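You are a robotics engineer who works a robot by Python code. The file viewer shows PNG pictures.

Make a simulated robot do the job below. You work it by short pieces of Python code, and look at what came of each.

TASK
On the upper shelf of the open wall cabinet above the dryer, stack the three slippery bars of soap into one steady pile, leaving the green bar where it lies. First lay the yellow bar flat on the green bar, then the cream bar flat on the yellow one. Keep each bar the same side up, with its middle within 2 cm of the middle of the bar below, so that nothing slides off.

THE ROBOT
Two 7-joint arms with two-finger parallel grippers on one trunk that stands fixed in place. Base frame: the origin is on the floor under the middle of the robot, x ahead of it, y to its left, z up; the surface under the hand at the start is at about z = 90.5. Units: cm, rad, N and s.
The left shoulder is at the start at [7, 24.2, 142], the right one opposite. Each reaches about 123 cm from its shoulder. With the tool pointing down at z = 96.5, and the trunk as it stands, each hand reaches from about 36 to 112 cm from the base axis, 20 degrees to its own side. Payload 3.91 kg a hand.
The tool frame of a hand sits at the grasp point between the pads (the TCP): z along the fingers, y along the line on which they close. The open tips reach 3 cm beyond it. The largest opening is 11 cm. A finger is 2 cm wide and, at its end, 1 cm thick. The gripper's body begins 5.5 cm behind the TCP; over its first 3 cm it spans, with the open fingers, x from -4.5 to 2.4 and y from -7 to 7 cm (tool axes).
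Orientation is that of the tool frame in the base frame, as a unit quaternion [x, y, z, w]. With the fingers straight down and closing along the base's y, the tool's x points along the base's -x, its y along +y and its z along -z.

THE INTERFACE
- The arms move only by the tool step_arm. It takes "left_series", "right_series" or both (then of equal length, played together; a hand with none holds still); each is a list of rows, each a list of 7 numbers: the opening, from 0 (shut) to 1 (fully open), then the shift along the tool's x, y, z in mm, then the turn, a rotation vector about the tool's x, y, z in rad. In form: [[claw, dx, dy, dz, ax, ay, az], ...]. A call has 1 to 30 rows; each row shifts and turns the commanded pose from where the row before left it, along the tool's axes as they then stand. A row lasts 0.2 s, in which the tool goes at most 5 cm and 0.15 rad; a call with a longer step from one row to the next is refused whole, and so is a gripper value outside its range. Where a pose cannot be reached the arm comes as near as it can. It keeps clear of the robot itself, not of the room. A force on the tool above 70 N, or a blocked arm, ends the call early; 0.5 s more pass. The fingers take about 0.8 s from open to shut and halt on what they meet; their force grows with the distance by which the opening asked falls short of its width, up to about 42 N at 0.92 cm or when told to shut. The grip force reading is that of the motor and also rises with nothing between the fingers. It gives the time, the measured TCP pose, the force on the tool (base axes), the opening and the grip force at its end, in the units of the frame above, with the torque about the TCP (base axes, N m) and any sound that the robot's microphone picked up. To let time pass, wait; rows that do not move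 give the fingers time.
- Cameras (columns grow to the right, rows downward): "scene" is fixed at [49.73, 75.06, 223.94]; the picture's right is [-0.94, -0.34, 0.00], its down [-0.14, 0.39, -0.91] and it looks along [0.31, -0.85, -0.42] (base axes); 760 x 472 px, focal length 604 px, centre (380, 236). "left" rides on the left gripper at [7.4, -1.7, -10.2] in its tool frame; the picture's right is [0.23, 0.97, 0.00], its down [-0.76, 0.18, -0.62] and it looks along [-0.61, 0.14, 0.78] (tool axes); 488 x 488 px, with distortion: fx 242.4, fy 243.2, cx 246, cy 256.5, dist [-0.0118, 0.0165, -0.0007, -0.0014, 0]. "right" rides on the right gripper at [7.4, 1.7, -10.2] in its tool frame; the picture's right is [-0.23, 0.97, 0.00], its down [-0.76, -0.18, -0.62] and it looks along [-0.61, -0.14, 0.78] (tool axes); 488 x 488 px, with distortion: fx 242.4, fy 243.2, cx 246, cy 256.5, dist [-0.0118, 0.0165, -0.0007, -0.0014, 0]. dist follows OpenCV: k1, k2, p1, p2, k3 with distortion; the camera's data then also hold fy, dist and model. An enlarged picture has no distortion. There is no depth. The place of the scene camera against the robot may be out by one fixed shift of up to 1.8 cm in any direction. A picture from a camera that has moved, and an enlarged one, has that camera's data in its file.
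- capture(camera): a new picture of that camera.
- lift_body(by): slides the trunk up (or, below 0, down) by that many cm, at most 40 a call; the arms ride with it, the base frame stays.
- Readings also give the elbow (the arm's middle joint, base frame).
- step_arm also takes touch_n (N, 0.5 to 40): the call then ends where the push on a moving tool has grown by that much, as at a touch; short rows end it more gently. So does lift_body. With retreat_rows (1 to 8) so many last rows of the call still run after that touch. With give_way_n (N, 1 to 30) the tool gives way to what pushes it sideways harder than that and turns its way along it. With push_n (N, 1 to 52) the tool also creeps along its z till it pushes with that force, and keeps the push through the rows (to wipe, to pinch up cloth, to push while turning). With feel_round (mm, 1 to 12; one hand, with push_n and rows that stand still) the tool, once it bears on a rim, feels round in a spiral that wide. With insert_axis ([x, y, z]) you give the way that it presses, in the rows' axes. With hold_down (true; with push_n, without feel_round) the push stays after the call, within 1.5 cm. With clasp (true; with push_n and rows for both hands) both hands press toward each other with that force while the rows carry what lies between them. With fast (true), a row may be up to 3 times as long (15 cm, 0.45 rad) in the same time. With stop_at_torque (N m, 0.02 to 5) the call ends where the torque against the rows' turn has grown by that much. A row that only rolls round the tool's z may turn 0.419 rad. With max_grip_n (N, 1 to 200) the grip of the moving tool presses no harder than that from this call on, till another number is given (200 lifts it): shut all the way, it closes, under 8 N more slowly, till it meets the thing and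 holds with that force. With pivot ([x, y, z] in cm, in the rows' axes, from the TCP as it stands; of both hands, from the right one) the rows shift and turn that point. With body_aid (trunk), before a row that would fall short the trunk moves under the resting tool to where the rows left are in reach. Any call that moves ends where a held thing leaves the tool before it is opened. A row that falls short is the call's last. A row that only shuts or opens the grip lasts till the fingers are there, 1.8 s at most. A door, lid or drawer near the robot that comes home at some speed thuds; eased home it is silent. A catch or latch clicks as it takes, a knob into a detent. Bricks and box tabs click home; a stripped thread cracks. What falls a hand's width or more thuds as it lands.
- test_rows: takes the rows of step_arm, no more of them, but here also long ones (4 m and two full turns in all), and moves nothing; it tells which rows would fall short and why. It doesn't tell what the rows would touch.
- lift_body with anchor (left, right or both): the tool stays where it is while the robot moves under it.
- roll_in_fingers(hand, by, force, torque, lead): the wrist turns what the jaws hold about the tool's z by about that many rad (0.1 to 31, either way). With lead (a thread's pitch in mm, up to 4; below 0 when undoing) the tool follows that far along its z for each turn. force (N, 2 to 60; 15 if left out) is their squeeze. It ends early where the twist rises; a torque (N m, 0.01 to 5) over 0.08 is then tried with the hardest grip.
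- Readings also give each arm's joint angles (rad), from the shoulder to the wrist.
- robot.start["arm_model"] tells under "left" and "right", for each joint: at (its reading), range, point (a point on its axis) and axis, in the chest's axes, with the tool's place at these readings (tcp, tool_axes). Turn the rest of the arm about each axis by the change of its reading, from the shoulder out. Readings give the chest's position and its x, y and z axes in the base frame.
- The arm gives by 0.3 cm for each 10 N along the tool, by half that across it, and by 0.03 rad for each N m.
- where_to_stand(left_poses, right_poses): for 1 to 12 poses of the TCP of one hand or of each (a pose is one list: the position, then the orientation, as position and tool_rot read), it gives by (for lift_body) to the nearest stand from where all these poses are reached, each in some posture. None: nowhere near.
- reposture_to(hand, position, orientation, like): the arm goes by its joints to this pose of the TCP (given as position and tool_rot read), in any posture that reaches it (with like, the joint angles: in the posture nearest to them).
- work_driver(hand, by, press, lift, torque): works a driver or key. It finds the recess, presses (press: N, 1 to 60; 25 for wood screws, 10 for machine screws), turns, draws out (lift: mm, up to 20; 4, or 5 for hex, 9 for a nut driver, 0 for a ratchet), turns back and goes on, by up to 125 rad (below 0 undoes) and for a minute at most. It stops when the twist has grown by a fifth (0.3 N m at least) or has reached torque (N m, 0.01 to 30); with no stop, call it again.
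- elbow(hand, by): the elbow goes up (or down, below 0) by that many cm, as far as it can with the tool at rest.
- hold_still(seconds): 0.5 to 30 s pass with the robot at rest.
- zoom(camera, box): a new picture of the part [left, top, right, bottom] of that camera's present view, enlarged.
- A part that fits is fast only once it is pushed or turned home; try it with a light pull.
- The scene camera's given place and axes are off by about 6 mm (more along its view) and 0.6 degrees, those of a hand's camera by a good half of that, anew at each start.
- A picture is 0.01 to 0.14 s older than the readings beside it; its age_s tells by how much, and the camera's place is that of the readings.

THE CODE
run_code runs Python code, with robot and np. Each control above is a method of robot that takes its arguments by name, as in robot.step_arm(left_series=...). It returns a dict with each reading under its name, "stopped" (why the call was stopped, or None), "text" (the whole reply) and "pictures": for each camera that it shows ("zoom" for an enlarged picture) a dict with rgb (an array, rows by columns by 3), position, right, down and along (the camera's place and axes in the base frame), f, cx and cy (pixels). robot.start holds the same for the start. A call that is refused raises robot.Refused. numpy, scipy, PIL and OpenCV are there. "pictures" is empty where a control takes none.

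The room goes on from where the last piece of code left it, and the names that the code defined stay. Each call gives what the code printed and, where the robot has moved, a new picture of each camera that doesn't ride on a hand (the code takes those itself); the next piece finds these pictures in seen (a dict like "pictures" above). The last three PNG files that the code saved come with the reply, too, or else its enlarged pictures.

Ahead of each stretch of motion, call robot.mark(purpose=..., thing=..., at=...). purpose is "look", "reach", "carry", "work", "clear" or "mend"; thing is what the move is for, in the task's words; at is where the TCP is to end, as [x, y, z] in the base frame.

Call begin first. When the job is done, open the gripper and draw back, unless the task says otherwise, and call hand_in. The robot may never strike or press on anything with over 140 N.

Request:
begin()

```text
The code runs in /workdir/runs/start0.
time_s: 0.0
left_position: [38.56, 22.17, 193.1]
left_tool_rot: [0.001, 1.0, 0.0, 0.0]
left_wrist_force: [-0.1, -0.1, -0.2]
left_torque: [0.0, -0.03, 0.01]
left_width: 10.99
left_finger_force: 0.1
left_joint angles: [0.063, 2.527, 0.869, 1.634, -0.37, 2.011, -2.327]
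left_elbow: [6.75, 53.04, 187.99]
right_position: [71.37, -32.83, 193.61]
right_tool_rot: [-0.001, 1.0, 0.0, 0.0]
right_wrist_force: [-0.2, 0.1, 0.1]
right_torque: [-0.03, 0.02, 0.02]
right_width: 10.99
right_finger_force: 0.0
right_joint angles: [2.791, 0.382, -2.52, 0.974, 2.574, -2.007, 0.264]
right_elbow: [27.24, -42.31, 188.73]
trunk travel left (down, up): [-86.5, 7.5]
chest position: [0.83, 0.04, 141.95]
chest axes: [[1.0, 0.0, -0.0057], [0.0, 1.0, -0.0002], [0.0057, 0.0002, 1.0]]
at 0 s; pictures: scene
```

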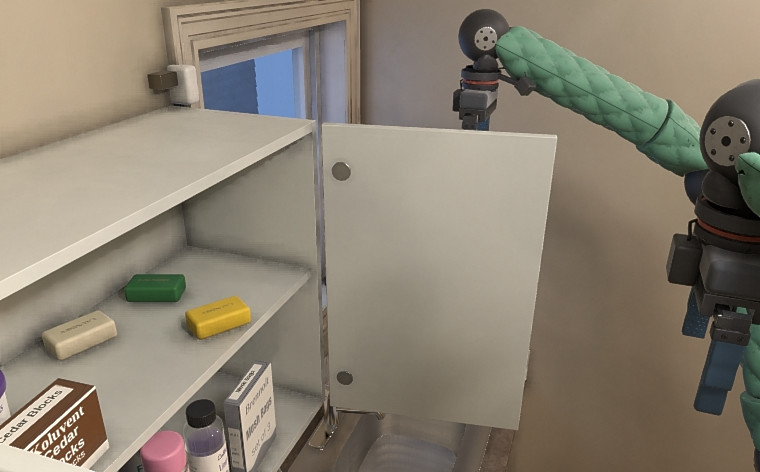

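```python
from PIL import Image
import json
print(robot.start.keys())
print(robot.start['arm_model'])
sc=robot.start['pictures']['scene']
print({k:v for k,v in sc.items() if k!='rgb'})
l=robot.capture(camera='left'); r=robot.capture(camera='right')
print(l['text'])
for n,p in (('left',l),('right',r)):
    pp=p['pictures'][n]
    print({k:v for k,v in pp.items() if k!='rgb'})
    Image.fromarray(pp['rgb']).save(n+'.png')
z=robot.zoom(camera='scene',box=[20,220,320,406])
print({k:v for k,v in z['pictures']['zoom'].items() if k!='rgb'})
Image.fromarray(z['pictures']['zoom']['rgb']).save('z.png')
```

```text
dict_keys(['stopped', 'text', 'time_s', 'left_position', 'left_tool_rot', 'left_wrist_force', 'left_torque', 'left_width', 'left_finger_force', 'left_joint angles', 'left_elbow', 'right_position', 'right_tool_rot', 'right_wrist_force', 'right_torque', 'right_width', 'right_finger_force', 'right_joint angles', 'right_elbow', 'trunk travel left (down, up)', 'chest position', 'chest axes', 'pictures', 'arm_model'])
{'left': {'at': [0.06213, 2.52724, 0.86987, 1.63293, -0.37071, 2.0101, -2.3274], 'range': [[-1.15192, 2.96706], [-0.40143, 2.56563], [-2.56563, 2.56563], [0.03491, 2.51327], [-2.86234, 2.86234], [-2.00713, 2.00713], [-3.00197, 3.00197]], 'point': [[6.19, 15.55, 0.11], [6.19, 24.22, 0.11], [5.29, 33.57, 13.34], [5.47, 53.07, 46.0], [15.25, 44.53, 56.03], [36.15, 22.15, 70.67], [36.21, 22.16, 65.17]], 'axis': [[0.0, -1.0, -0.0002], [0.9977, 0.0, 0.0678], [0.0554, -0.5763, -0.8154], [0.7876, 0.5271, -0.3191], [-0.6159, 0.6591, -0.4315], [0.7279, 0.6856, 0.0083], [-0.0107, -0.0006, 0.9999]], 'slides': [False, False, False, False, False, False, False], 'tcp': [36.36, 22.16, 51.68], 'tool_axes': [[-0.9999, 0.0011, -0.0107], [0.0011, 1.0, 0.0007], [0.0107, 0.0006, -0.9999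]]}, 'right': {'at': [2.79113, 0.3824, -2.52113, 0.97372, 2.57454, -2.00748, 0.26389], 'range': [[-1.15192, 2.96706], [-0.40143, 2.56563], [-2.56563, 2.56563], [0.03491, 2.51327], [-2.86234, 2.86234], [-2.00713, 2.00713], [-3.00197, 3.00197]], 'point': [[6.19, -15.62, 0.1], [6.19, -24.28, 0.1], [11.28, -30.34, 14.27], [26.26, -42.47, 47.06], [39.37, -40.96, 56.79], [68.91, -32.94, 71.47], [68.97, -32.94, 65.97]], 'axis': [[0.0, -1.0, -0.0002], [0.9412, 0.0001, -0.338], [0.3136, -0.3733, 0.8731], [-0.4446, 0.7547, 0.4824], [0.8702, 0.2363, 0.4325], [0.2609, -0.9654, 0.0024], [0.0108, 0.0004, -0.9999]], 'slides': [False, False, False, False, False, False, False], 'tcp': [69.12, -32.94, 52.47], 'tool_axes': [[-0.9999, -0.0001, -0.0108], [-0.0001, 1.0, 0.0004], [0.0108, 0.0004, -0.9999]]}}
{'position': array([ 49.73,  75.06, 223.94]), 'right': array([-0.9395, -0.3426,  0.    ]), 'down': array([-0.1424,  0.3905, -0.9095]), 'along': array([ 0.3116, -0.8545, -0.4156]), 'f': 604.3, 'cx': 380.0, 'cy': 236.0, 'age_s': 0.052}
taken
{'position': array([ 31.2 ,  20.5 , 203.26]), 'right': array([-2.260e-01,  9.741e-01,  1.000e-04]), 'down': array([0.7622, 0.1767, 0.6227]), 'along': array([ 0.6066,  0.1409, -0.7824]), 'f': 242.4, 'cx': 246.0, 'cy': 256.5, 'fy': 243.2, 'dist': array([-0.0118,  0.0165, -0.0007, -0.0014,  0.    ]), 'model': 'radial', 'age_s': 0.021}
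{'position': array([ 63.92, -31.09, 203.78]), 'right': array([0.2285, 0.9736, 0.    ]), 'down': array([ 0.7612, -0.1788,  0.6234]), 'along': array([ 0.6069, -0.1425, -0.7819]), 'f': 242.4, 'cx': 246.0, 'cy': 256.5, 'fy': 243.2, 'dist': array([-0.0118,  0.0165, -0.0007, -0.0014,  0.    ]), 'model': 'radial', 'age_s': 0.039}
{'position': array([ 49.73,  75.06, 223.94]), 'right': array([-0.9395, -0.3426,  0.    ]), 'down': array([-0.1424,  0.3905, -0.9095]), 'along': array([ 0.3116, -0.8545, -0.4156]), 'f': 1531.0, 'cx': 912.0, 'cy': 40.9, 'age_s': 0.052}
at 0 s; pictures: left.png, right.png, z.png
```

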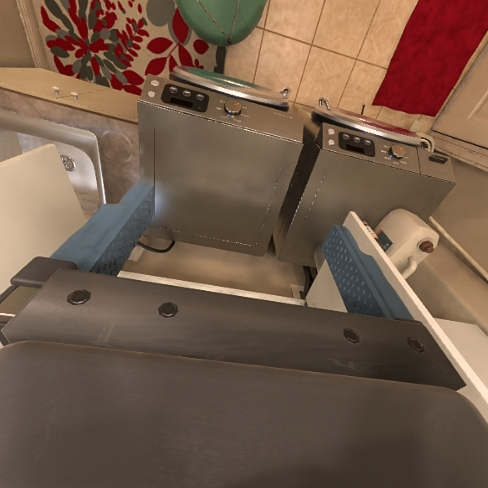

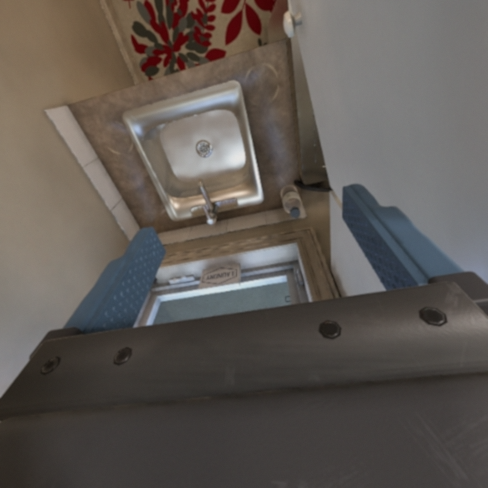

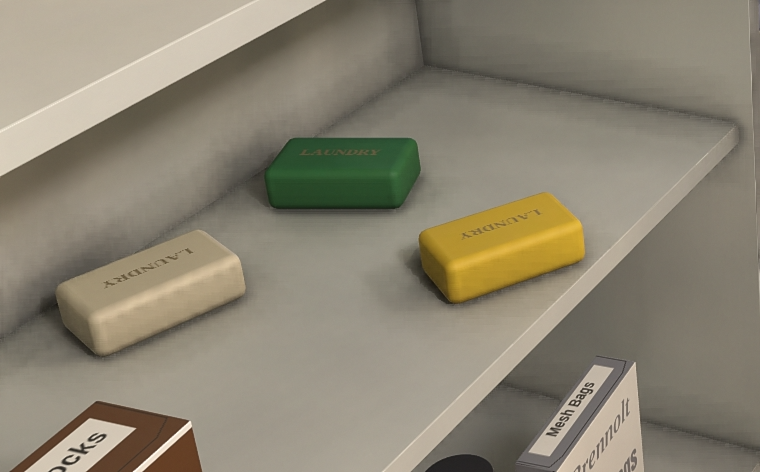

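```python
import cv2
from scipy.spatial.transform import Rotation as Rot
def ray(p,u,v):
    if p.get('dist') is not None:
        K=np.array([[p['f'],0,p['cx']],[0,p.get('fy',p['f']),p['cy']],[0,0,1]])
        x,y=cv2.undistortPoints(np.array([[[u,v]]],float),K,np.array(p['dist']))[0,0]
    else:
        x=(u-p['cx'])/p['f']; y=(v-p['cy'])/p.get('fy',p['f'])
    d=np.array(p['along'])+x*np.array(p['right'])+y*np.array(p['down'])
    return np.array(p['position'],float),d/np.linalg.norm(d)
def onplane(p,u,v,ax,val):
    o,d=ray(p,u,v); return o+d*(val-o[ax])/d[ax]
def tri(*rs):
    A=np.zeros((3,3));b=np.zeros(3)
    for o,d in rs:
        M=np.eye(3)-np.outer(d,d);A+=M;b+=M@o
    x=np.linalg.solve(A,b)
    return x,[round(float(np.linalg.norm(np.cross(x-o,d))),2) for o,d in rs]
def proj(p,X):
    X=np.atleast_2d(np.array(X,float))-p['position']
    c=np.stack([X@p['right'],X@p['down'],X@p['along']],1)
    x=c[:,0]/c[:,2];y=c[:,1]/c[:,2]
    if p.get('dist') is not None:
        k1,k2,p1,p2,k3=p['dist'];r2=x*x+y*y;f=1+k1*r2+k2*r2**2+k3*r2**3
        x,y=x*f+2*p1*x*y+p2*(r2+2*x*x),y*f+p1*(r2+2*y*y)+2*p2*x*y
    return np.stack([p['cx']+p['f']*x,p['cy']+p.get('fy',p['f'])*y],1)
L0=l['pictures']['left'];R0=r['pictures']['right']
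np.set_printoptions(precision=2,suppress=True)
print(tri(ray(sc,519,430),ray(L0,53,144)))
def Z(cam,box,name):
    z=robot.zoom(camera=cam,box=box)['pictures']['zoom']
    Image.fromarray(z['rgb']).save(name+'.png');return z
za=Z('left',[0,100,200,300],'za')
zb=Z('left',[270,180,470,380],'zb')
zc=Z('scene',[250,250,608,472],'zc')
```

```text
(array([ 56.01, -20.46, 140.9 ]), [0.62, 0.62])
at 0 s; pictures: za.png, zb.png, zc.png
```

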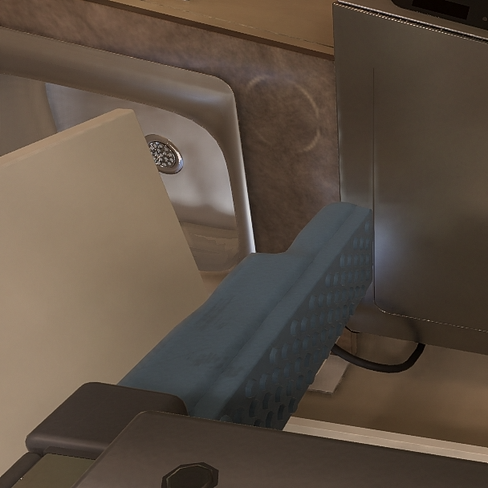

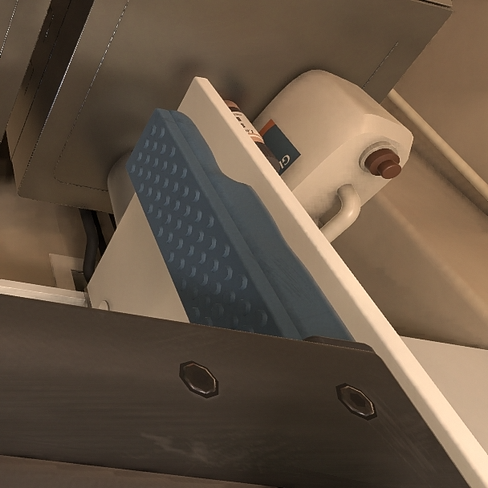

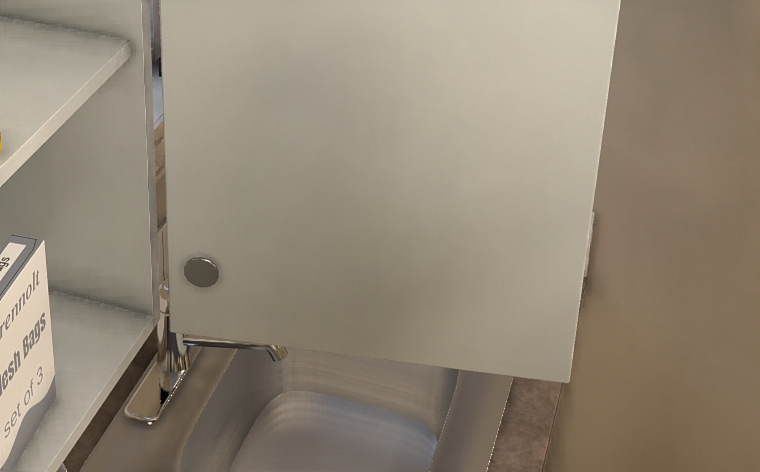

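```python
X,e=tri(ray(zc,569,382),ray(za,134,110));print(X,e)
zb0=X[2]
print('hinge bottom',onplane(zc,170,332,2,zb0))
print('cab bottom right',onplane(zc,157,323,2,zb0))
print('door top outer',onplane(sc,556,137,1,X[1]))
xf=onplane(zc,157,323,2,zb0)[0]
for n,uv in dict(topR=(316,122),topRunder=(312,132),topL=(0,282),topLunder=(0,299),shelfR=(310,269),shelfL=(90,466)).items():
    print(n,onplane(sc,*uv,0,xf))
print('L0 bottom edge',onplane(L0,122,272,2,zb0),onplane(L0,305,301,2,zb0))
print('left door bottom corner', onplane(zb,195,78,2,zb0), onplane(zb,88,288,2,zb0))
ztop=onplane(sc,556,137,1,X[1])[2]
print('left door top', onplane(zb,195,78,2,ztop),onplane(sc,0,448,2,ztop),onplane(sc,95,471,2,ztop))
print('R0 door', onplane(R0,328,187,2,zb0),onplane(R0,290,0,2,zb0))
zs=onplane(sc,310,269,0,xf)[2]
z1=z['pictures']['zoom']
print('back corner',onplane(z1,424,65,2,zs))
for n,uv in dict(g1=(270,208),g2=(402,208),g3=(420,175),y1=(455,304),y2=(584,258),y3=(422,272),c1=(100,356),c2=(245,291),c3=(60,322)).items():
    print(n,onplane(z1,*uv,2,zs))
zd=Z('scene',[110,255,260,348],'zd')
ze=Z('scene',[20,290,150,371],'ze')
zf=Z('scene',[0,330,230,472],'zf')
```

```text
[ 56.06 -19.93 141.22] [0.43, 0.43]
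hinge bottom [ 92.74 -13.18 141.22]
cab bottom right [ 94.46 -13.93 141.22]
door top outer [ 55.45 -19.93 199.07]
topR [ 94.46 -16.03 199.02]
topRunder [ 94.46 -14.35 197.71]
topL [ 94.46  44.49 199.61]
topLunder [ 94.46  44.9  198.22]
shelfR [ 94.46 -10.95 173.5 ]
shelfL [ 94.46  40.86 175.83]
L0 bottom edge [ 95.61  -8.41 141.22] [ 95.38  58.66 141.22]
left door bottom corner [ 56.77  56.95 141.22] [ 93.84  58.46 141.22]
left door top [ 32.93  22.96 199.07] [ 78.59  58.06 199.07] [ 72.34  57.57 199.07]
R0 door [ 94.31 -15.52 141.22] [ 57.5  -21.44 141.22]
back corner [121.15 -11.65 173.5 ]
g1 [117.32   9.6  173.5 ]
g2 [109.39   6.71 173.5 ]
g3 [110.94   2.74 173.5 ]
y1 [ 99.78  14.64 173.5 ]
y2 [ 95.36   7.85 173.5 ]
y3 [103.62  12.49 173.5 ]
c1 [115.04  25.49 173.5 ]
c2 [112.1   17.72 173.5 ]
c3 [119.7  23.8 173.5]
at 0 s; pictures: zd.png, ze.png, zf.png
```

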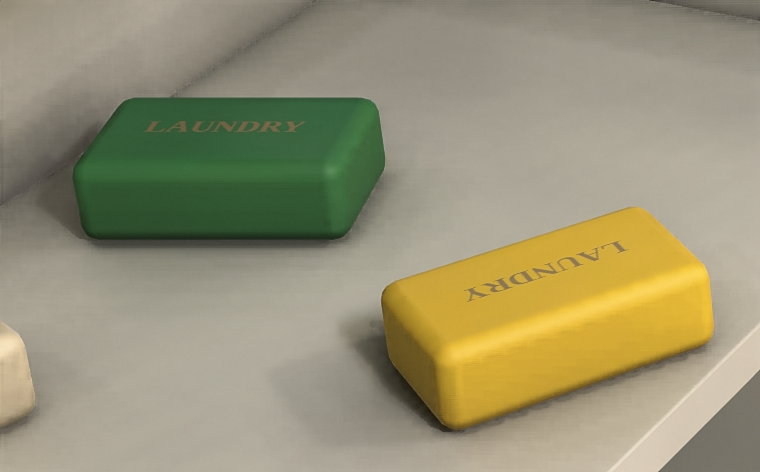

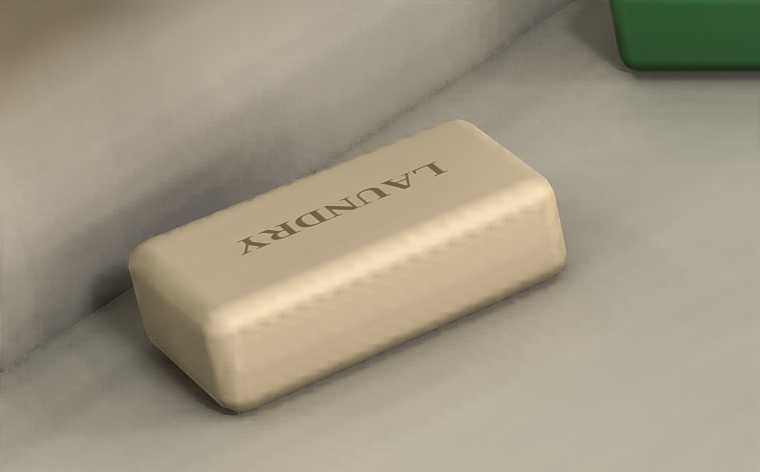

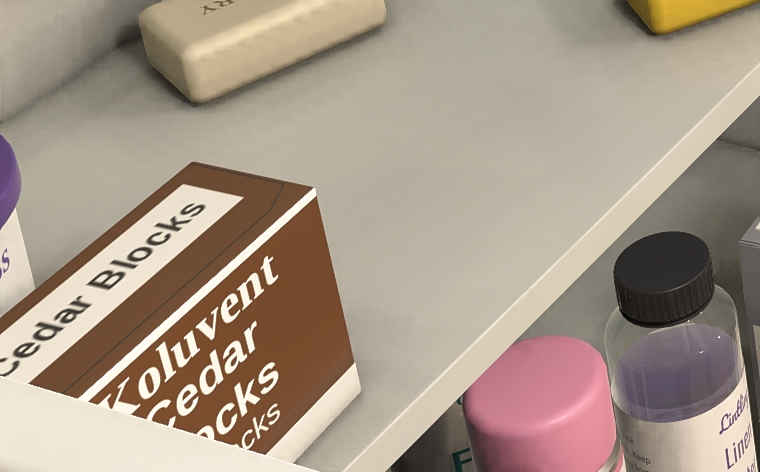

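```python
zg=Z('scene',[400,0,626,140],'zg')
zh=Z('scene',[440,150,760,349],'zh')
zi=Z('scene',[440,260,760,459],'zi')
```

```text
at 0 s; pictures: zg.png, zh.png, zi.png
```

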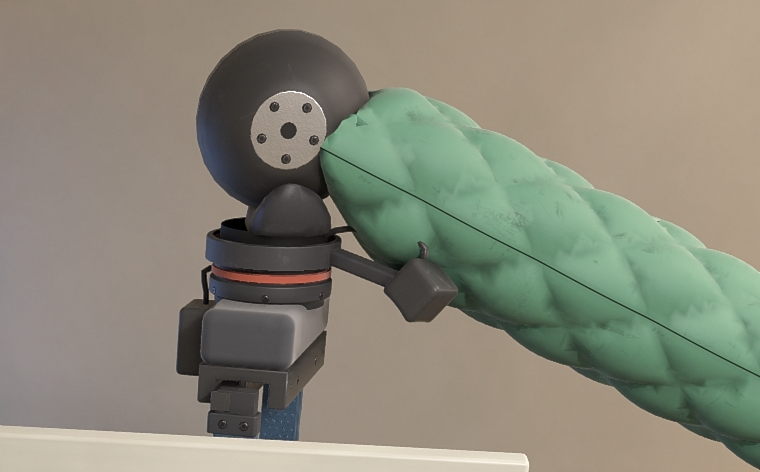

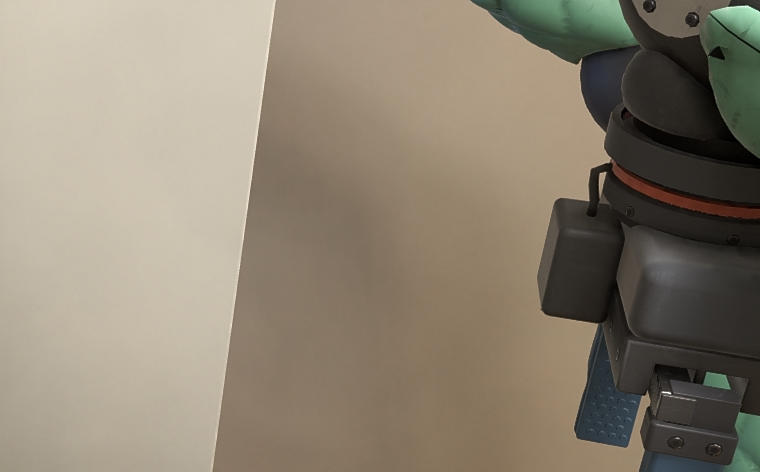

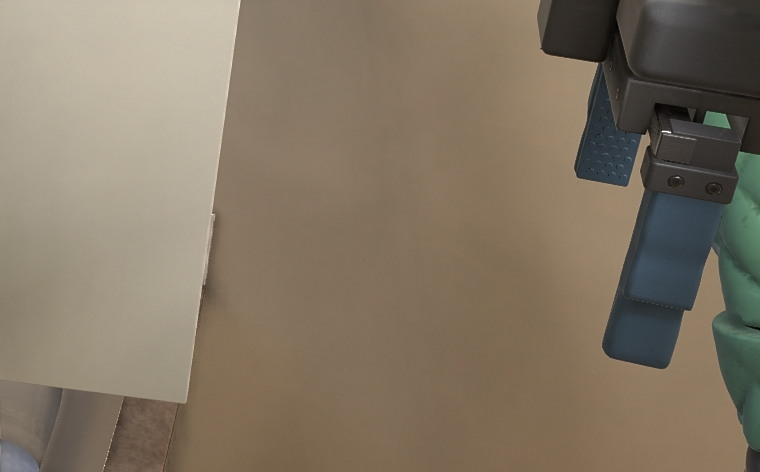

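```python
from scipy.optimize import least_squares
S=robot.start
def pose(s,h='left'): return np.array(s[h+'_position'],float),Rot.from_quat(s[h+'_tool_rot']).as_matrix()
p0,R0m=pose(S)
for t in [(-1,6.5,3),(1,6.5,3),(-1,-5.5,3),(1,-5.5,3)]:
    print(t,proj(zi,p0+R0m@np.array(t)))
pr,Rr=pose(S,'right');print('ball',proj(zg,pr+Rr@np.array([0,0,-19])))
AM=S['arm_model']['left']
def fk(q,s=None,dz=0):
    s=s or S
    R=np.eye(3);t=np.zeros(3);pts=[]
    for i in range(7):
        a=np.array(AM['axis'][i]);a/=np.linalg.norm(a);p=np.array(AM['point'][i])
        pts.append(R@p+t)
        Ri=Rot.from_rotvec(a*(q[i]-AM['at'][i])).as_matrix()
        t=R@(p-Ri@p)+t;R=R@Ri
    C=np.array(s['chest axes']).T;c=np.array(s['chest position'])+[0,0,dz]
    return C@(R@np.array(AM['tcp'])+t)+c, C@R@np.array(AM['tool_axes']).T, np.array([C@x+c for x in pts])
print(fk(S['left_joint angles']))
def Rhp(h,p):
    h=np.radians(h);p=np.radians(p)
    z=np.array([np.cos(h)*np.cos(p),np.sin(h)*np.cos(p),-np.sin(p)])
    x=np.array([np.cos(h)*np.sin(p),np.sin(h)*np.sin(p),np.cos(p)])
    return np.stack([x,np.cross(z,x),z],1)
def Q(R): return Rot.from_matrix(R).as_quat().tolist()
rng=np.array(AM['range'])
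def ik(P,R,q0,dz=0,w=0.02,s=None):
    def f(q):
        p,r,_=fk(q,s,dz)
        return np.r_[p-P,30*Rot.from_matrix(r@R.T).as_rotvec(),w*(q-q0)]
    o=least_squares(f,np.clip(q0,rng[:,0]+1e-3,rng[:,1]-1e-3),bounds=(rng[:,0],rng[:,1]))
    return o.x,np.linalg.norm(o.fun[:6])
q0=np.array(S['left_joint angles'])
for dz in (0,7):
  for P,h in (([80,22,187],-33),([101,8,175],-33),([116,4,178],-33),([118,19,175],-21),([116,4,181],-30),([116,4,181],-45)):
    q,e=ik(np.array(P,float),Rhp(h,25),q0,dz)
    print(dz,P,h,q,round(e,2),fk(q,None,dz)[2][3])
print(robot.where_to_stand(left_poses=[P+Q(Rhp(h,25)) for P,h in (([101,8,175],-33),([116,4,178],-33),([118,19,175],-21),([116,4,183],-30))])['text'])
```

```text
(-1, 6.5, 3) [[580.11 343.21]]
(1, 6.5, 3) [[643.08 356.46]]
(-1, -5.5, 3) [[555.98 165.35]]
(1, -5.5, 3) [[607.98 174.49]]
ball [[258.82 109.14]]
(array([ 37.44,  22.23, 193.39]), array([[-1.,  0.,  0.],
       [ 0.,  1.,  0.],
       [-0.,  0., -1.]]), array([[  7.02,  15.59, 142.02],
       [  7.02,  24.26, 142.02],
       [  6.18,  33.62, 155.25],
       [  6.53,  53.13, 187.9 ],
       [ 16.37,  44.59, 197.87],
       [ 37.36,  22.21, 212.38],
       [ 37.38,  22.23, 206.88]]))
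0 [80, 22, 187] -33 [-0.23  2.57  0.58  1.56 -0.44  0.56 -0.19] 0.0 [ 20.76  52.   186.52]
0 [101, 8, 175] -33 [-1.1   2.57  1.57  1.32 -1.53  0.76  0.3 ] 3.28 [ 49.27  50.6  163.46]
0 [116, 4, 178] -33 [-1.15  2.57  1.56  1.24 -1.5   0.58  0.2 ] 16.66 [ 50.32  50.61 161.25]
0 [118, 19, 175] -21 [-1.15  2.57  1.52  1.08 -1.58  0.65  0.24] 10.58 [ 50.38  50.61 161.11]
0 [116, 4, 181] -30 [-1.13  2.57  1.57  1.24 -1.56  0.6   0.27] 17.67 [ 49.96  50.6  162.04]
0 [116, 4, 181] -45 [-1.14  2.57  1.57  1.19 -1.19  0.59 -0.14] 17.82 [ 50.12  50.6  161.69]
7 [80, 22, 187] -33 [-0.21  2.57  0.49  1.69 -0.37  0.42 -0.26] 0.0 [ 20.09  52.25 193.57]
7 [101, 8, 175] -33 [-1.15  2.57  1.54  1.35 -1.59  0.73  0.35] 1.19 [ 50.34  50.61 168.2 ]
7 [116, 4, 178] -33 [-1.15  2.57  1.46  1.26 -1.49  0.52  0.23] 14.77 [ 50.45  50.62 167.92]
7 [118, 19, 175] -21 [-1.15  2.57  1.41  1.1  -1.55  0.58  0.28] 8.72 [ 50.52  50.65 167.72]
7 [116, 4, 181] -30 [-1.15  2.57  1.51  1.26 -1.58  0.56  0.3 ] 15.56 [ 50.39  50.61 168.07]
7 [116, 4, 181] -45 [-1.15  2.57  1.49  1.21 -1.15  0.54 -0.16] 15.71 [ 50.41  50.61 168.02]
by: None
at 0 s; pictures: scene
```

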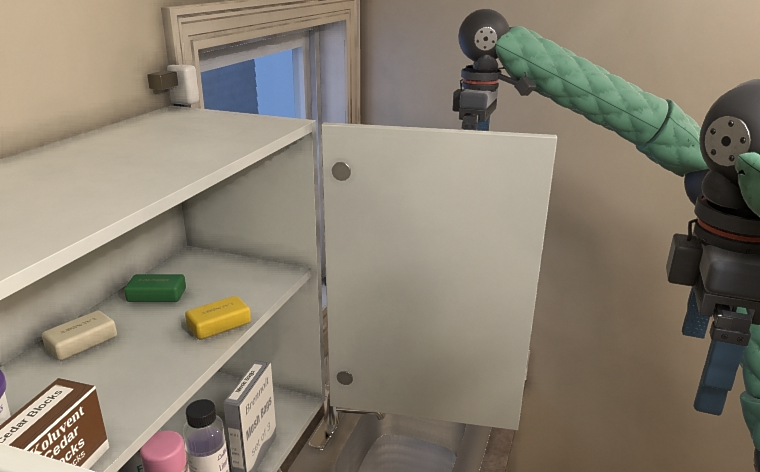

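```python
rs=np.random.RandomState(0)
def sols(P,R,dz,n=25):
    out=[]
    for i in range(n):
        q,e=ik(np.array(P,float),R,rs.uniform(rng[:,0],rng[:,1]),dz,w=0.002)
        if e<0.1: out.append(q)
    return out
for q in sols([116,4,181],Rhp(-30,25),7): print(q,fk(q,None,7)[2][3])
for P,h,p in (([101,8,175],-33,25),([116,4,178],-33,25),([118,19,175],-21,25),([116,4,183],-30,25),([116,4,183],-20,25),([116,4,181],-20,25),([116,4,183],-20,20),([116,4,179],20,25),([101,8,175],57,25)):
    print(P,h,p,robot.where_to_stand(left_poses=[P+Q(Rhp(h,p))])['text'],'| R',robot.where_to_stand(right_poses=[P+Q(Rhp(h,p))])['text'])
```

```text
[ 1.84  0.07 -0.95  0.47 -1.86  0.97 -0.17] [ 58.62  25.03 165.64]
[ 2.    0.11 -1.71  0.47 -1.11  0.79 -0.19] [ 56.4   26.51 171.28]
[ 1.82 -0.28  0.8   0.47  2.86  1.15 -0.55] [ 57.57  12.   164.32]
[ 1.77 -0.21  0.41  0.47  0.06 -1.17  2.69] [ 58.59  14.58 162.64]
[ 2.   -0.34  1.71  0.47 -1.04 -1.03  2.41] [ 54.68   9.84 170.46]
[ 1.83  0.06 -0.86  0.47 -1.94  0.99 -0.18] [ 58.81  24.54 165.04]
[ 1.76 -0.05 -0.28  0.47 -2.47  1.11 -0.28] [ 59.4   20.41 162.44]
[ 2.16 -0.24  2.57  0.47  1.31  0.84 -0.76] [ 52.76  13.39 176.01]
[ 2.05  0.1  -1.92  0.47 -0.87  0.75 -0.23] [ 55.66  26.06 172.9 ]
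[ 1.94  0.11 -1.42  0.47 -1.41  0.86 -0.16] [ 57.36  26.49 169.03]
[ 1.75 -0.15  0.16  0.47 -2.86  1.15 -0.38] [ 59.07  16.65 162.13]
[ 1.99 -0.34  1.63  0.47  2.16  1.04 -0.72] [ 54.92   9.81 169.9 ]
[ 1.85  0.07 -0.98  0.47  1.31 -0.96  2.97] [ 58.56  25.18 165.81]
[ 2.02  0.11 -1.79  0.47 -1.02  0.77 -0.21] [ 56.12  26.38 171.91]
[ 1.87 -0.32  1.11  0.47 -0.55 -1.13  2.52] [ 56.58  10.56 166.22]
[101, 8, 175] -33 25 by: 0.0 | R by: 0.0
[116, 4, 178] -33 25 by: None | R by: None
[118, 19, 175] -21 25 by: None | R by: None
[116, 4, 183] -30 25 by: None | R by: None
[116, 4, 183] -20 25 by: None | R by: None
[116, 4, 181] -20 25 by: None | R by: None
[116, 4, 183] -20 20 by: None | R by: None
[116, 4, 179] 20 25 by: None | R by: None
[101, 8, 175] 57 25 by: 0.0 | R by: 0.0
at 0 s; pictures: scene
```

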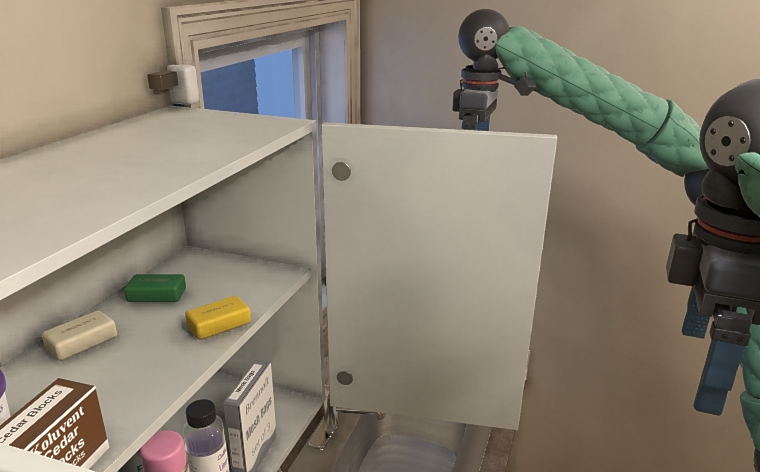

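```python
qg=np.array([2.0,0.11,-1.71,0.5,-1.11,0.79,-0.19])
for zz in (175,181-7.4):
  for x in (106,110,112,114,116,118):
    P=[x,4,zz]
    q,e=ik(np.array(P,float),Rhp(-25,25),qg,0,w=0.002)
    print(P,robot.where_to_stand(left_poses=[P+Q(Rhp(-25,25))])['text'],q,round(e,2))
for x in (112,114,116,118,120):
    P=[x,19,175-7.4]
    q,e=ik(np.array(P,float),Rhp(-21,25),qg,0,w=0.002)
    print(P,robot.where_to_stand(left_poses=[P+Q(Rhp(-21,25))])['text'],q,round(e,2))
```

```text
[106, 4, 175] by: 0.0 [ 2.2   0.33 -1.92  1.05 -1.34  0.67  0.36] 0.0
[110, 4, 175] by: 0.0 [ 2.14  0.27 -1.88  0.87 -1.27  0.69  0.23] 0.0
[112, 4, 175] by: None [ 2.1   0.22 -1.85  0.77 -1.24  0.71  0.15] 0.0
[114, 4, 175] by: None [ 2.07  0.17 -1.82  0.65 -1.2   0.73  0.06] 0.0
[116, 4, 175] by: None [ 2.03  0.1  -1.77  0.48 -1.16  0.77 -0.06] 0.0
[118, 4, 175] by: None [ 1.98 -0.06 -1.65  0.14 -1.14  0.85 -0.27] 0.32
[106, 4, 173.6] by: 0.0 [ 2.19  0.34 -1.93  1.07 -1.36  0.65  0.39] 0.0
[110, 4, 173.6] by: 0.0 [ 2.13  0.28 -1.9   0.9  -1.28  0.67  0.25] 0.0
[112, 4, 173.6] by: 0.0 [ 2.1   0.24 -1.87  0.8  -1.25  0.69  0.17] 0.0
[114, 4, 173.6] by: None [ 2.07  0.19 -1.83  0.69 -1.22  0.71  0.08] 0.0
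[116, 4, 173.6] by: None [ 2.03  0.12 -1.79  0.54 -1.18  0.75 -0.02] 0.0
[118, 4, 173.6] by: None [ 1.98 -0.   -1.72  0.26 -1.12  0.81 -0.21] 0.0
[112, 19, 167.6] by: 0.0 [ 2.09  0.46 -1.92  0.99 -1.32  0.62  0.21] 0.0
[114, 19, 167.6] by: 0.0 [ 2.06  0.42 -1.89  0.9  -1.28  0.63  0.13] 0.0
[116, 19, 167.6] by: 0.0 [ 2.02  0.38 -1.86  0.79 -1.24  0.65  0.05] 0.0
[118, 19, 167.6] by: None [ 1.99  0.32 -1.82  0.67 -1.2   0.68 -0.04] 0.0
[120, 19, 167.6] by: None [ 1.95  0.25 -1.76  0.5  -1.16  0.72 -0.16] 0.0
at 0 s; pictures: scene
```

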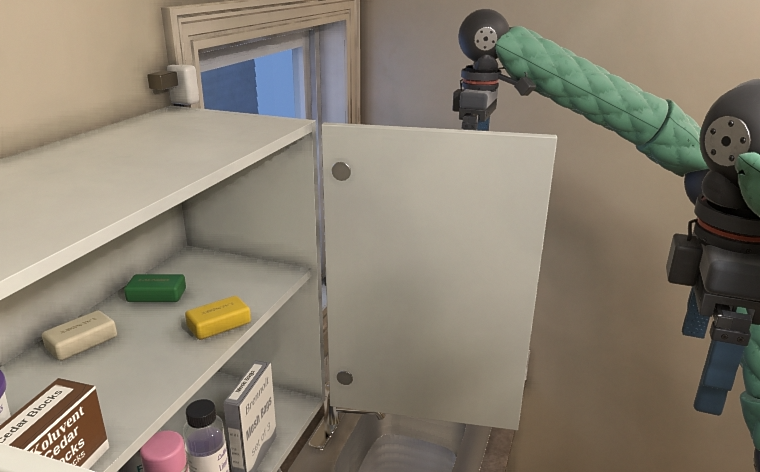

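```python
def boxd(P,lo,hi):
    P=np.atleast_2d(P);return np.linalg.norm(np.maximum(np.maximum(np.array(lo)-P,P-np.array(hi)),0),axis=1)
OBS={'Ldoor':([56,56,141],[95,62,199.5]),'Rdoor':([55.5,-24,141],[95,-14,199.5]),'cab':([94.5,-15,141],[126,60,199.5]),'head':([-12,-13,140],[20,13,180]),'dryer':([45,-20,0],[125,120,92])}
def spheres(q,dz,s=None):
    p,R,pts=fk(q,s,dz)
    c=[];r=[]
    for t in np.linspace(0.3,1,6): c.append(pts[1]+t*(pts[3]-pts[1]));r.append(7)
    for t in np.linspace(0,1,8): c.append(pts[3]+t*(pts[5]-pts[3]));r.append(5.5)
    c+= [p-8*R[:,2],p,p+R@np.array([7.4,-1.7,-10.2])];r+=[8,7,3]
    return np.array(c),np.array(r),p
def evalpath(qa,qb,dz):
    pa=fk(qa,None,dz)[0];pb=fk(qb,None,dz)[0];dev=0;zmin=1e9;cl={k:1e9 for k in OBS}
    for t in np.linspace(0,1,21):
        c,r,p=spheres(qa+t*(qb-qa),dz)
        u=np.clip((p-pa)@(pb-pa)/np.sum((pb-pa)**2),0,1);dev=max(dev,np.linalg.norm(p-pa-u*(pb-pa)));zmin=min(zmin,p[2])
        for k in OBS: cl[k]=min(cl[k],round(float((boxd(c,*OBS[k])-r).min()),1))
    return round(dev,1),round(min(pa[2],pb[2])-zmin,1),cl
for P in ([82,20,186],[65,28,185],[55,35,180],[45,45,175]):
    res=[(evalpath(q0,q,7.4),q) for q in sols(P,Rhp(-33,25),7.4,30) if q[1]<1.4]
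    res.sort(key=lambda a:a[0][0])
    print(P)
    for e,q in res[:4]: print('  ',e,q,fk(q,None,7.4)[2][3])
def rows_between(p,R,P,Rt,claw,n=None,step=4.0,astep=0.12):
    P=np.array(P,float);rv=Rot.from_matrix(R.T@Rt).as_rotvec()
    if n is None: n=max(1,int(np.ceil(max(np.linalg.norm(P-p)/step,np.linalg.norm(rv)/astep))))
    rows=[];Rc=R.copy()
    for i in range(n):
        d=Rc.T@((P-p)/n)*10
        rows.append([float(claw)]+d.tolist()+(rv/n).tolist());Rc=Rc@Rot.from_rotvec(rv/n).as_matrix()
    return rows
print(robot.test_rows(left_series=rows_between(p0,R0m,[82,20,186],Rhp(-33,25),1,n=20)+rows_between(np.array([82,20,186.]),Rhp(-33,25),[116,4,174],Rhp(-25,25),1,n=10))['text'])
```

```text
[82, 20, 186]
   (np.float64(50.9), np.float64(10.1), {'Ldoor': -8.0, 'Rdoor': 27.0, 'cab': 5.5, 'head': 12.9, 'dryer': 53.6}) [ 1.89  0.81 -1.13  1.67 -1.66  1.15  0.39] [ 44.01  61.3  163.52]
   (np.float64(50.9), np.float64(10.3), {'Ldoor': -8.0, 'Rdoor': 27.0, 'cab': 5.5, 'head': 12.9, 'dryer': 52.6}) [ 1.84  0.79 -1.04  1.67 -1.7   1.2   0.39] [ 45.37  60.54 161.76]
   (np.float64(51.0), np.float64(10.8), {'Ldoor': -8.0, 'Rdoor': 27.0, 'cab': 5.5, 'head': 12.9, 'dryer': 49.9}) [ 1.72  0.73 -0.86  1.67 -1.79  1.31  0.37] [ 48.26  58.36 158.08]
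   (np.float64(51.1), np.float64(11.0), {'Ldoor': -8.0, 'Rdoor': 27.0, 'cab': 5.5, 'head': 12.9, 'dryer': 49.0}) [ 1.69  0.71 -0.8   1.67 -1.82  1.34  0.36] [ 49.22  57.46 156.89]
[65, 28, 185]
   (np.float64(39.2), np.float64(6.0), {'Ldoor': -5.4, 'Rdoor': 33.5, 'cab': 22.5, 'head': 12.9, 'dryer': 55.4}) [ 1.76  1.04 -0.82  1.99 -1.58  1.33  0.48] [ 35.87  69.44 157.52]
   (np.float64(40.4), np.float64(8.5), {'Ldoor': -6.0, 'Rdoor': 33.5, 'cab': 22.4, 'head': 12.9, 'dryer': 44.8}) [ 1.45  0.72 -0.3   1.99 -1.82  1.73  0.42] [ 48.64  58.97 147.92]
   (np.float64(41.3), np.float64(6.1), {'Ldoor': -6.2, 'Rdoor': 33.5, 'cab': 22.5, 'head': 12.9, 'dryer': 60.5}) [ 2.17  1.14 -1.35  1.99 -1.44  1.1   0.46] [ 27.85  71.89 164.79]
   (np.float64(41.3), np.float64(0.0), {'Ldoor': -7.3, 'Rdoor': 33.5, 'cab': 20.5, 'head': 12.9, 'dryer': 56.0}) [ 1.79  1.05 -0.87  1.99  1.57 -1.31 -2.67] [ 35.05  69.82 158.21]
[55, 35, 180]
   (np.float64(27.0), np.float64(1.4), {'Ldoor': 1.5, 'Rdoor': 33.5, 'cab': 32.5, 'head': 12.9, 'dryer': 57.2}) [ 1.58  1.29 -0.62  2.18 -1.43  1.29  0.44] [ 23.94  75.66 152.68]
   (np.float64(27.1), np.float64(2.7), {'Ldoor': 1.2, 'Rdoor': 33.5, 'cab': 32.5, 'head': 12.9, 'dryer': 46.4}) [ 1.29  0.99 -0.16  2.18 -1.58  1.64  0.46] [ 36.85  69.29 144.78]
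   (np.float64(30.9), np.float64(2.0), {'Ldoor': 0.7, 'Rdoor': 33.5, 'cab': 32.5, 'head': 12.9, 'dryer': 61.8}) [ 2.05  1.38 -1.16  2.18 -1.35  1.15  0.41] [ 18.33  76.74 156.99]
   (np.float64(34.0), np.float64(0.0), {'Ldoor': -3.1, 'Rdoor': 33.5, 'cab': 31.1, 'head': 12.9, 'dryer': 60.9}) [ 1.86  1.36 -0.95  2.18  1.76 -1.19 -2.72] [ 20.04  76.52 155.61]
[45, 45, 175]
   (np.float64(18.6), np.float64(0.5), {'Ldoor': 7.3, 'Rdoor': 33.5, 'cab': 42.5, 'head': 12.9, 'dryer': 36.4}) [ 1.05  0.85  0.4   2.27 -1.49  2.    0.4 ] [ 38.82  65.73 134.99]
   (np.float64(68.1), np.float64(34.7), {'Ldoor': 0.2, 'Rdoor': 28.7, 'cab': 37.3, 'head': -6.1, 'dryer': 47.6}) [ 2.77 -0.4   1.79  2.27  1.44  1.86 -2.13] [ 26.25   6.46 196.88]
   (np.float64(72.6), np.float64(40.0), {'Ldoor': 2.9, 'Rdoor': 33.5, 'cab': 41.3, 'head': -4.4, 'dryer': 43.7}) [ 2.97 -0.34  1.97  2.27  1.37  1.65 -2.09] [ 17.49   9.3  200.47]
   (np.float64(86.9), np.float64(34.7), {'Ldoor': 0.2, 'Rdoor': 28.7, 'cab': 37.3, 'head': -6.1, 'dryer': 47.4}) [ 2.77 -0.4   1.8   2.27 -1.7  -1.85  1.02] [ 26.21   6.46 196.9 ]
left hand would fall short: row 25, 26, 27, 28, 29, 30 (row 25: joint 2 at its end (1 is at the shoulder); short by 2.9 cm and 0.0 rad; another posture of the arm reaches the last pose; with body_aid the robot looks for a place from which the rows are in reach)
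at 0 s; pictures: scene
```

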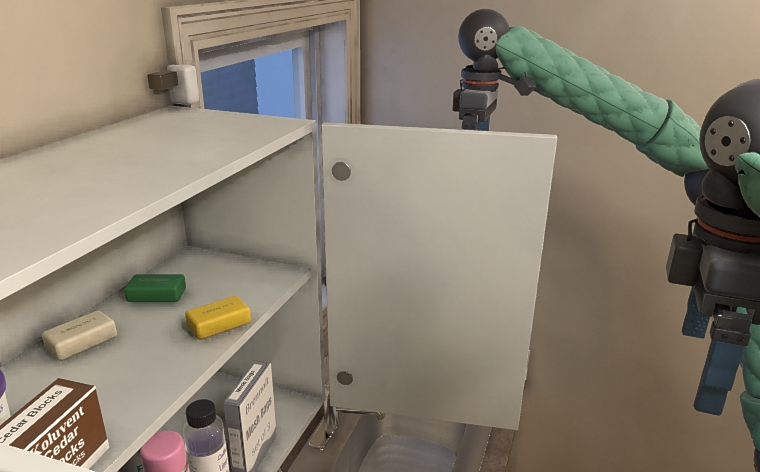

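```python
from scipy.optimize import minimize
Ppre=np.array([86,17.5,184.]);Rpre=Rhp(-33,25)
for seed in ([2.7,0.6,-2.2,1.5,-0.8,0.6,0.2],[2.8,0.4,-2.45,1.5,-0.6,0.6,0.2],[2.5,0.7,-1.9,1.5,-1.2,0.6,0.2]):
    q,e=ik(Ppre,Rpre,np.array(seed),7.4,w=0.05);print(q,e,fk(q,None,7.4)[2][3],evalpath(q+1e-4,q,7.4))
qf,_=ik(Ppre,Rpre,np.array([2.7,0.6,-2.2,1.5,-1.2,0.6,0.3]),7.4,w=0.05)
def ev(qa,qb,dz=7.4,n=9):
    ps=[];cl=1e9
    for t in np.linspace(0,1,n):
        c,r,p=spheres(qa+t*(qb-qa),dz);ps.append(p)
        cl=min(cl,(boxd(c,*OBS['Ldoor'])-r).min(),(boxd(c[6:],*OBS['head'])-r[6:]).min()-5)
    ps=np.array(ps);pa,pb=ps[0],ps[-1]
    u=np.clip((ps-pa)@(pb-pa)/np.sum((pb-pa)**2),0,1)
    return np.linalg.norm(ps-pa-u[:,None]*(pb-pa),axis=1).max(),min(pa[2],pb[2])-ps[:,2].min(),cl,np.linalg.norm(np.diff(ps,axis=0),axis=1).sum()
def cost(qm):
    c=0
    for a,b in ((q0,qm),(qm,qf)):
        d,s,cl,L=ev(a,b)
        c+=L+5*max(0,d-13)+10*max(0,s-2.5)+8*max(0,10-cl)+4*np.linalg.norm(a-b)
    return c
import time;t=time.time()
best=[]
for qm in ([1.3,1.6,-0.5,2.35,-1.0,1.2,-0.5],[2.5,1.3,-1.6,2.3,-1.0,0.9,0]):
    o=minimize(cost,qm,method='SLSQP',bounds=[(a+0.12,b-0.12) for a,b in rng],options=dict(maxiter=40))
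    p,R,pts=fk(o.x,None,7.4);best.append((o.fun,o.x))
    print(o.fun,o.x,p,R[:,2],pts[3],evalpath(q0,o.x,7.4),evalpath(o.x,qf,7.4),time.time()-t)
```

```text
[ 2.65  0.65 -2.33  1.61 -0.93  0.48  0.16] 3.7307554429513476e-05 [ 30.28  54.84 187.67] (np.float64(0.0), np.float64(0.0), {'Ldoor': 9.9, 'Rdoor': 24.5, 'cab': 1.5, 'head': 13.4, 'dryer': 68.5})
[ 2.72  0.59 -2.46  1.61 -0.72  0.41  0.01] 3.8163211845623584e-05 [ 28.45  52.26 190.6 ] (np.float64(0.0), np.float64(0.0), {'Ldoor': 11.7, 'Rdoor': 24.5, 'cab': 1.5, 'head': 12.7, 'dryer': 69.6})
[ 2.47  0.75 -2.03  1.61 -1.24  0.64  0.32] 3.74762469652777e-05 [ 34.5   58.67 181.04] (np.float64(0.0), np.float64(0.0), {'Ldoor': 6.8, 'Rdoor': 24.5, 'cab': 1.5, 'head': 14.6, 'dryer': 66.2})
141.96082660385872 [ 1.65  1.27 -0.56  2.39  0.15 -0.43 -0.85] [ 37.01  27.03 200.42] [ 0.34 -0.53  0.78] [ 24.49  75.37 153.98] (np.float64(13.0), np.float64(0.4), {'Ldoor': 17.6, 'Rdoor': 33.5, 'cab': 49.8, 'head': 12.9, 'dryer': 58.2}) (np.float64(13.0), np.float64(0.0), {'Ldoor': 7.3, 'Rdoor': 14.7, 'cab': 1.5, 'head': 14.1, 'dryer': 58.3}) 0.9140448570251465
141.96712719242433 [ 1.65  1.28 -0.57  2.39  0.13 -0.42 -0.77] [ 37.13  26.98 200.24] [ 0.34 -0.54  0.77] [ 24.23  75.47 153.97] (np.float64(13.1), np.float64(0.4), {'Ldoor': 17.5, 'Rdoor': 33.5, 'cab': 49.8, 'head': 12.9, 'dryer': 58.3}) (np.float64(12.8), np.float64(0.0), {'Ldoor': 7.2, 'Rdoor': 14.8, 'cab': 1.5, 'head': 14.1, 'dryer': 58.4}) 2.0637028217315674
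at 0 s; pictures: none, as the robot has not moved
```

```python
qf,_=ik(Ppre,Rpre,np.array([2.7,0.6,-2.3,1.5,-0.8,0.6,0.2]),7.4,w=0.05)
def turn(qa,qb,n=7):
    Rs=[fk(qa+t*(qb-qa))[1] for t in np.linspace(0,1,n)]
    return sum(np.linalg.norm(Rot.from_matrix(a.T@b).as_rotvec()) for a,b in zip(Rs,Rs[1:])), sum(np.arccos(np.clip(a[:,2]@b[:,2],-1,1)) for a,b in zip(Rs,Rs[1:]))
def cost(qm):
    c=0
    for a,b in ((q0,qm),(qm,qf)):
        d,s,cl,L=ev(a,b)
        c+=L+5*max(0,d-16.5)+10*max(0,s-2.5)+8*max(0,8-cl)+4*np.linalg.norm(a-b)+W*sum(turn(a,b))
    return c
best=[]
for W in (8,20):
  for qm in ([1.3,1.6,-0.5,2.35,-1.0,1.2,-0.5],[2.5,1.3,-1.6,2.3,-1.0,0.9,0]):
    o=minimize(cost,qm,method='SLSQP',bounds=[(a+0.12,b-0.12) for a,b in rng],options=dict(maxiter=60))
    p,R,pts=fk(o.x,None,7.4);best.append((o.fun,o.x))
    print(o.fun,o.x,p,R[:,2],pts[3],evalpath(q0,o.x,7.4),evalpath(o.x,qf,7.4),turn(q0,o.x),turn(o.x,qf))
print(qf)
```

```text
179.63334260766254 [ 1.91  1.56 -0.62  2.33 -0.69  1.08 -0.62] [ 28.6   30.78 184.75] [ 0.5  -0.82 -0.28] [  8.43  78.33 153.1 ] (np.float64(16.5), np.float64(0.0), {'Ldoor': 23.0, 'Rdoor': 33.5, 'cab': 49.8, 'head': 12.9, 'dryer': 62.5}) (np.float64(7.3), np.float64(0.5), {'Ldoor': 8.0, 'Rdoor': 20.3, 'cab': 1.5, 'head': 13.3, 'dryer': 62.2}) (np.float64(2.0506138240722107), np.float64(1.3932000209184126)) (np.float64(1.4143776783087492), np.float64(0.7923007751937534))
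178.3054425594607 [ 1.71  1.45 -0.4   2.31 -0.89  1.38 -0.71] [ 31.96  33.12 182.75] [ 0.6  -0.65 -0.46] [ 14.15  77.81 153.89] (np.float64(16.6), np.float64(0.0), {'Ldoor': 20.7, 'Rdoor': 33.5, 'cab': 49.8, 'head': 12.9, 'dryer': 61.8}) (np.float64(9.9), np.float64(0.0), {'Ldoor': 7.8, 'Rdoor': 18.4, 'cab': 1.5, 'head': 13.3, 'dryer': 61.4}) (np.float64(1.7443226358666961), np.float64(1.130353530285695)) (np.float64(1.583310961990019), np.float64(0.8456433392588798))
236.7627542018721 [ 1.99  1.49 -0.7   2.19 -0.79  1.66 -0.88] [ 31.73  39.7  181.92] [ 0.5  -0.53 -0.68] [ 12.05  77.97 154.73] (np.float64(16.6), np.float64(0.2), {'Ldoor': 20.2, 'Rdoor': 33.5, 'cab': 49.8, 'head': 12.9, 'dryer': 62.4}) (np.float64(7.7), np.float64(0.0), {'Ldoor': 8.0, 'Rdoor': 21.6, 'cab': 1.5, 'head': 13.3, 'dryer': 62.3}) (np.float64(1.4677560102423786), np.float64(0.8473899959378389)) (np.float64(1.5468540642847661), np.float64(0.8128325397368436))
236.7645804592642 [ 1.99  1.49 -0.7   2.19 -0.78  1.66 -0.89] [ 31.66  39.64 181.95] [ 0.5  -0.54 -0.68] [ 12.1   77.97 154.75] (np.float64(16.6), np.float64(0.2), {'Ldoor': 20.3, 'Rdoor': 33.5, 'cab': 49.8, 'head': 12.9, 'dryer': 62.4}) (np.float64(7.8), np.float64(0.0), {'Ldoor': 8.0, 'Rdoor': 21.6, 'cab': 1.5, 'head': 13.3, 'dryer': 62.3}) (np.float64(1.4586356873692132), np.float64(0.8474629136325624)) (np.float64(1.5546270379807658), np.float64(0.8140159925284429))
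[ 2.67  0.64 -2.35  1.61 -0.9   0.46  0.14]
at 0 s; pictures: none, as the robot has not moved
```

```python
qm=best[1][1]
def show(s):
    p,R=pose(s);z=R[:,2]
    print('t',s['time_s'],'stop',s['stopped'],'p',p,'head %.1f pitch %.1f roll %.1f'%(np.degrees(np.arctan2(z[1],z[0])),np.degrees(-np.arcsin(z[2])),np.degrees(np.arcsin(R[2,1]))),'F',s['left_wrist_force'],'T',s['left_torque'],'w',s['left_width'],s['left_finger_force'],'q',s['left_joint angles'],'elb',s['left_elbow'],'chest',s['chest position'])
robot.mark(purpose='reach',thing='yellow bar of soap',at=Ppre.tolist())
s=robot.lift_body(by=7.4);show(s)
pm,Rm,_=fk(qm,s)
s=robot.reposture_to(hand='left',position=pm.tolist(),orientation=Q(Rm),like=qm.tolist());show(s)
qn=np.array(s['left_joint angles']);e=evalpath(qn,qf,7.4);print(e)
if s['stopped'] is None and e[2]['Ldoor']>5 and np.abs(qn-qm).max()<0.4:
    s=robot.reposture_to(hand='left',position=Ppre.tolist(),orientation=Q(Rpre),like=qf.tolist());show(s)
    L1=robot.capture(camera='left')['pictures']['left'];Image.fromarray(L1['rgb']).resize((976,976),Image.LANCZOS).save('L1.png')
print(s['text'])
```

```text
t 1.5 stop None p [ 38.65  22.34 200.42] head 179.9 pitch 89.9 roll -0.0 F [-0.4, 0.5, -0.3] T [0.04, -0.02, -0.01] w 10.99 0.1 q [0.063, 2.525, 0.869, 1.635, -0.37, 2.009, -2.327] elb [6.28, 53.2, 195.61] chest [0.76, 0.06, 149.25]
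Traceback (most recent call last):
  File "code11", line 9, in <module>
    s=robot.reposture_to(hand='left',position=pm.tolist(),orientation=Q(Rm),like=qm.tolist());show(s)
Refused: it found no way there; nothing moved
at 1 s; pictures: scene
```

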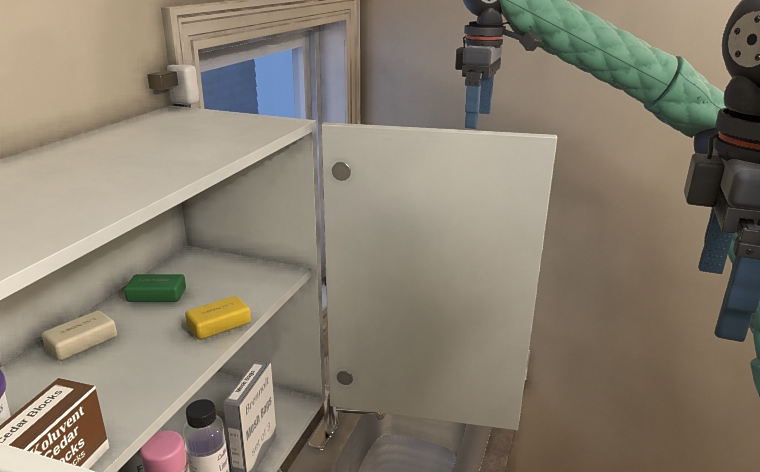

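```python
def ev(qa,qb,dz=7.4,n=9):
    ps=[];cl=1e9;ts=np.linspace(0,1,n)
    for t in ts:
        c,r,p=spheres(qa+t*(qb-qa),dz);ps.append(p)
        cl=min(cl,(boxd(c,*OBS['Ldoor'])-r).min(),(boxd(c[6:],*OBS['head'])-r[6:]).min()-5)
    ps=np.array(ps);pa,pb=ps[0],ps[-1]
    return np.linalg.norm(ps-pa-ts[:,None]*(pb-pa),axis=1).max(),min(pa[2],pb[2])-ps[:,2].min(),cl,np.linalg.norm(np.diff(ps,axis=0),axis=1).sum()
print(ev(q0,qm))
def cost(qm):
    c=0
    for a,b in ((q0,qm),(qm,qf)):
        d,s_,cl,L=ev(a,b)
        c+=L+15*max(0,d-DV)+10*max(0,s_-1.5)+8*max(0,8-cl)+4*np.linalg.norm(a-b)+W*sum(turn(a,b))
    return c
cands=[];W=12
for DV,q2max in ((15,1.35),(12,1.4),(9,1.45),(12,2.0)):
    b=[(a+0.15,b-0.15) for a,b in rng];b[1]=(0,q2max)
    o=minimize(cost,[1.7,1.3,-0.4,2.3,-0.9,1.4,-0.7],method='SLSQP',bounds=b,options=dict(maxiter=60))
    p,R,pts=fk(o.x,None,7.4);cands.append(o.x)
    print(round(o.fun),o.x,p,R[:,2],pts[3],np.array(ev(q0,o.x)),np.array(ev(o.x,qf)))
La=robot.capture(camera='left')['pictures']['left'];Image.fromarray(La['rgb']).resize((976,976),Image.LANCZOS).save('La.png')
print(proj(La,[[14,78,0],[14,90,0],[14,78,154],[30,80,154]]))
```

```text
(np.float64(20.969982645761473), np.float64(0.0), np.float64(11.564220221334466), np.float64(50.2286949382138))
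213 [ 1.3   1.35  0.22  2.36 -0.8   1.39 -0.68] [ 24.33  32.35 182.62] [ 0.54 -0.76 -0.36] [ 18.66  77.2  149.89] [14.99  0.    8.   40.  ] [15.    0.    7.75 75.55]
242 [ 1.45  1.4  -0.35  2.36  0.22  0.17 -1.38] [ 30.79  26.85 196.23] [ 0.09 -0.83  0.54] [ 17.81  77.34 151.59] [12.    0.   11.91 25.67] [13.03  1.09  6.42 67.14]
291 [ 1.38  1.45 -0.23  2.36  0.2   0.07 -1.38] [ 29.37  29.5  198.5 ] [ 0.16 -0.77  0.62] [ 14.93  77.85 151.57] [ 9.    0.   14.5  20.85] [13.04  0.58  6.11 69.95]
215 [ 1.28  1.59  0.04  2.34 -0.71  0.92 -0.87] [ 26.95  30.06 187.93] [ 0.52 -0.84 -0.12] [  6.87  78.33 153.33] [12.    0.    8.05 31.16] [10.11  1.3   6.2  68.96]
[[334.61  55.74]
 [350.97  60.93]
 [623.89  13.68]
 [521.14 134.64]]
at 1 s; pictures: La.png
```

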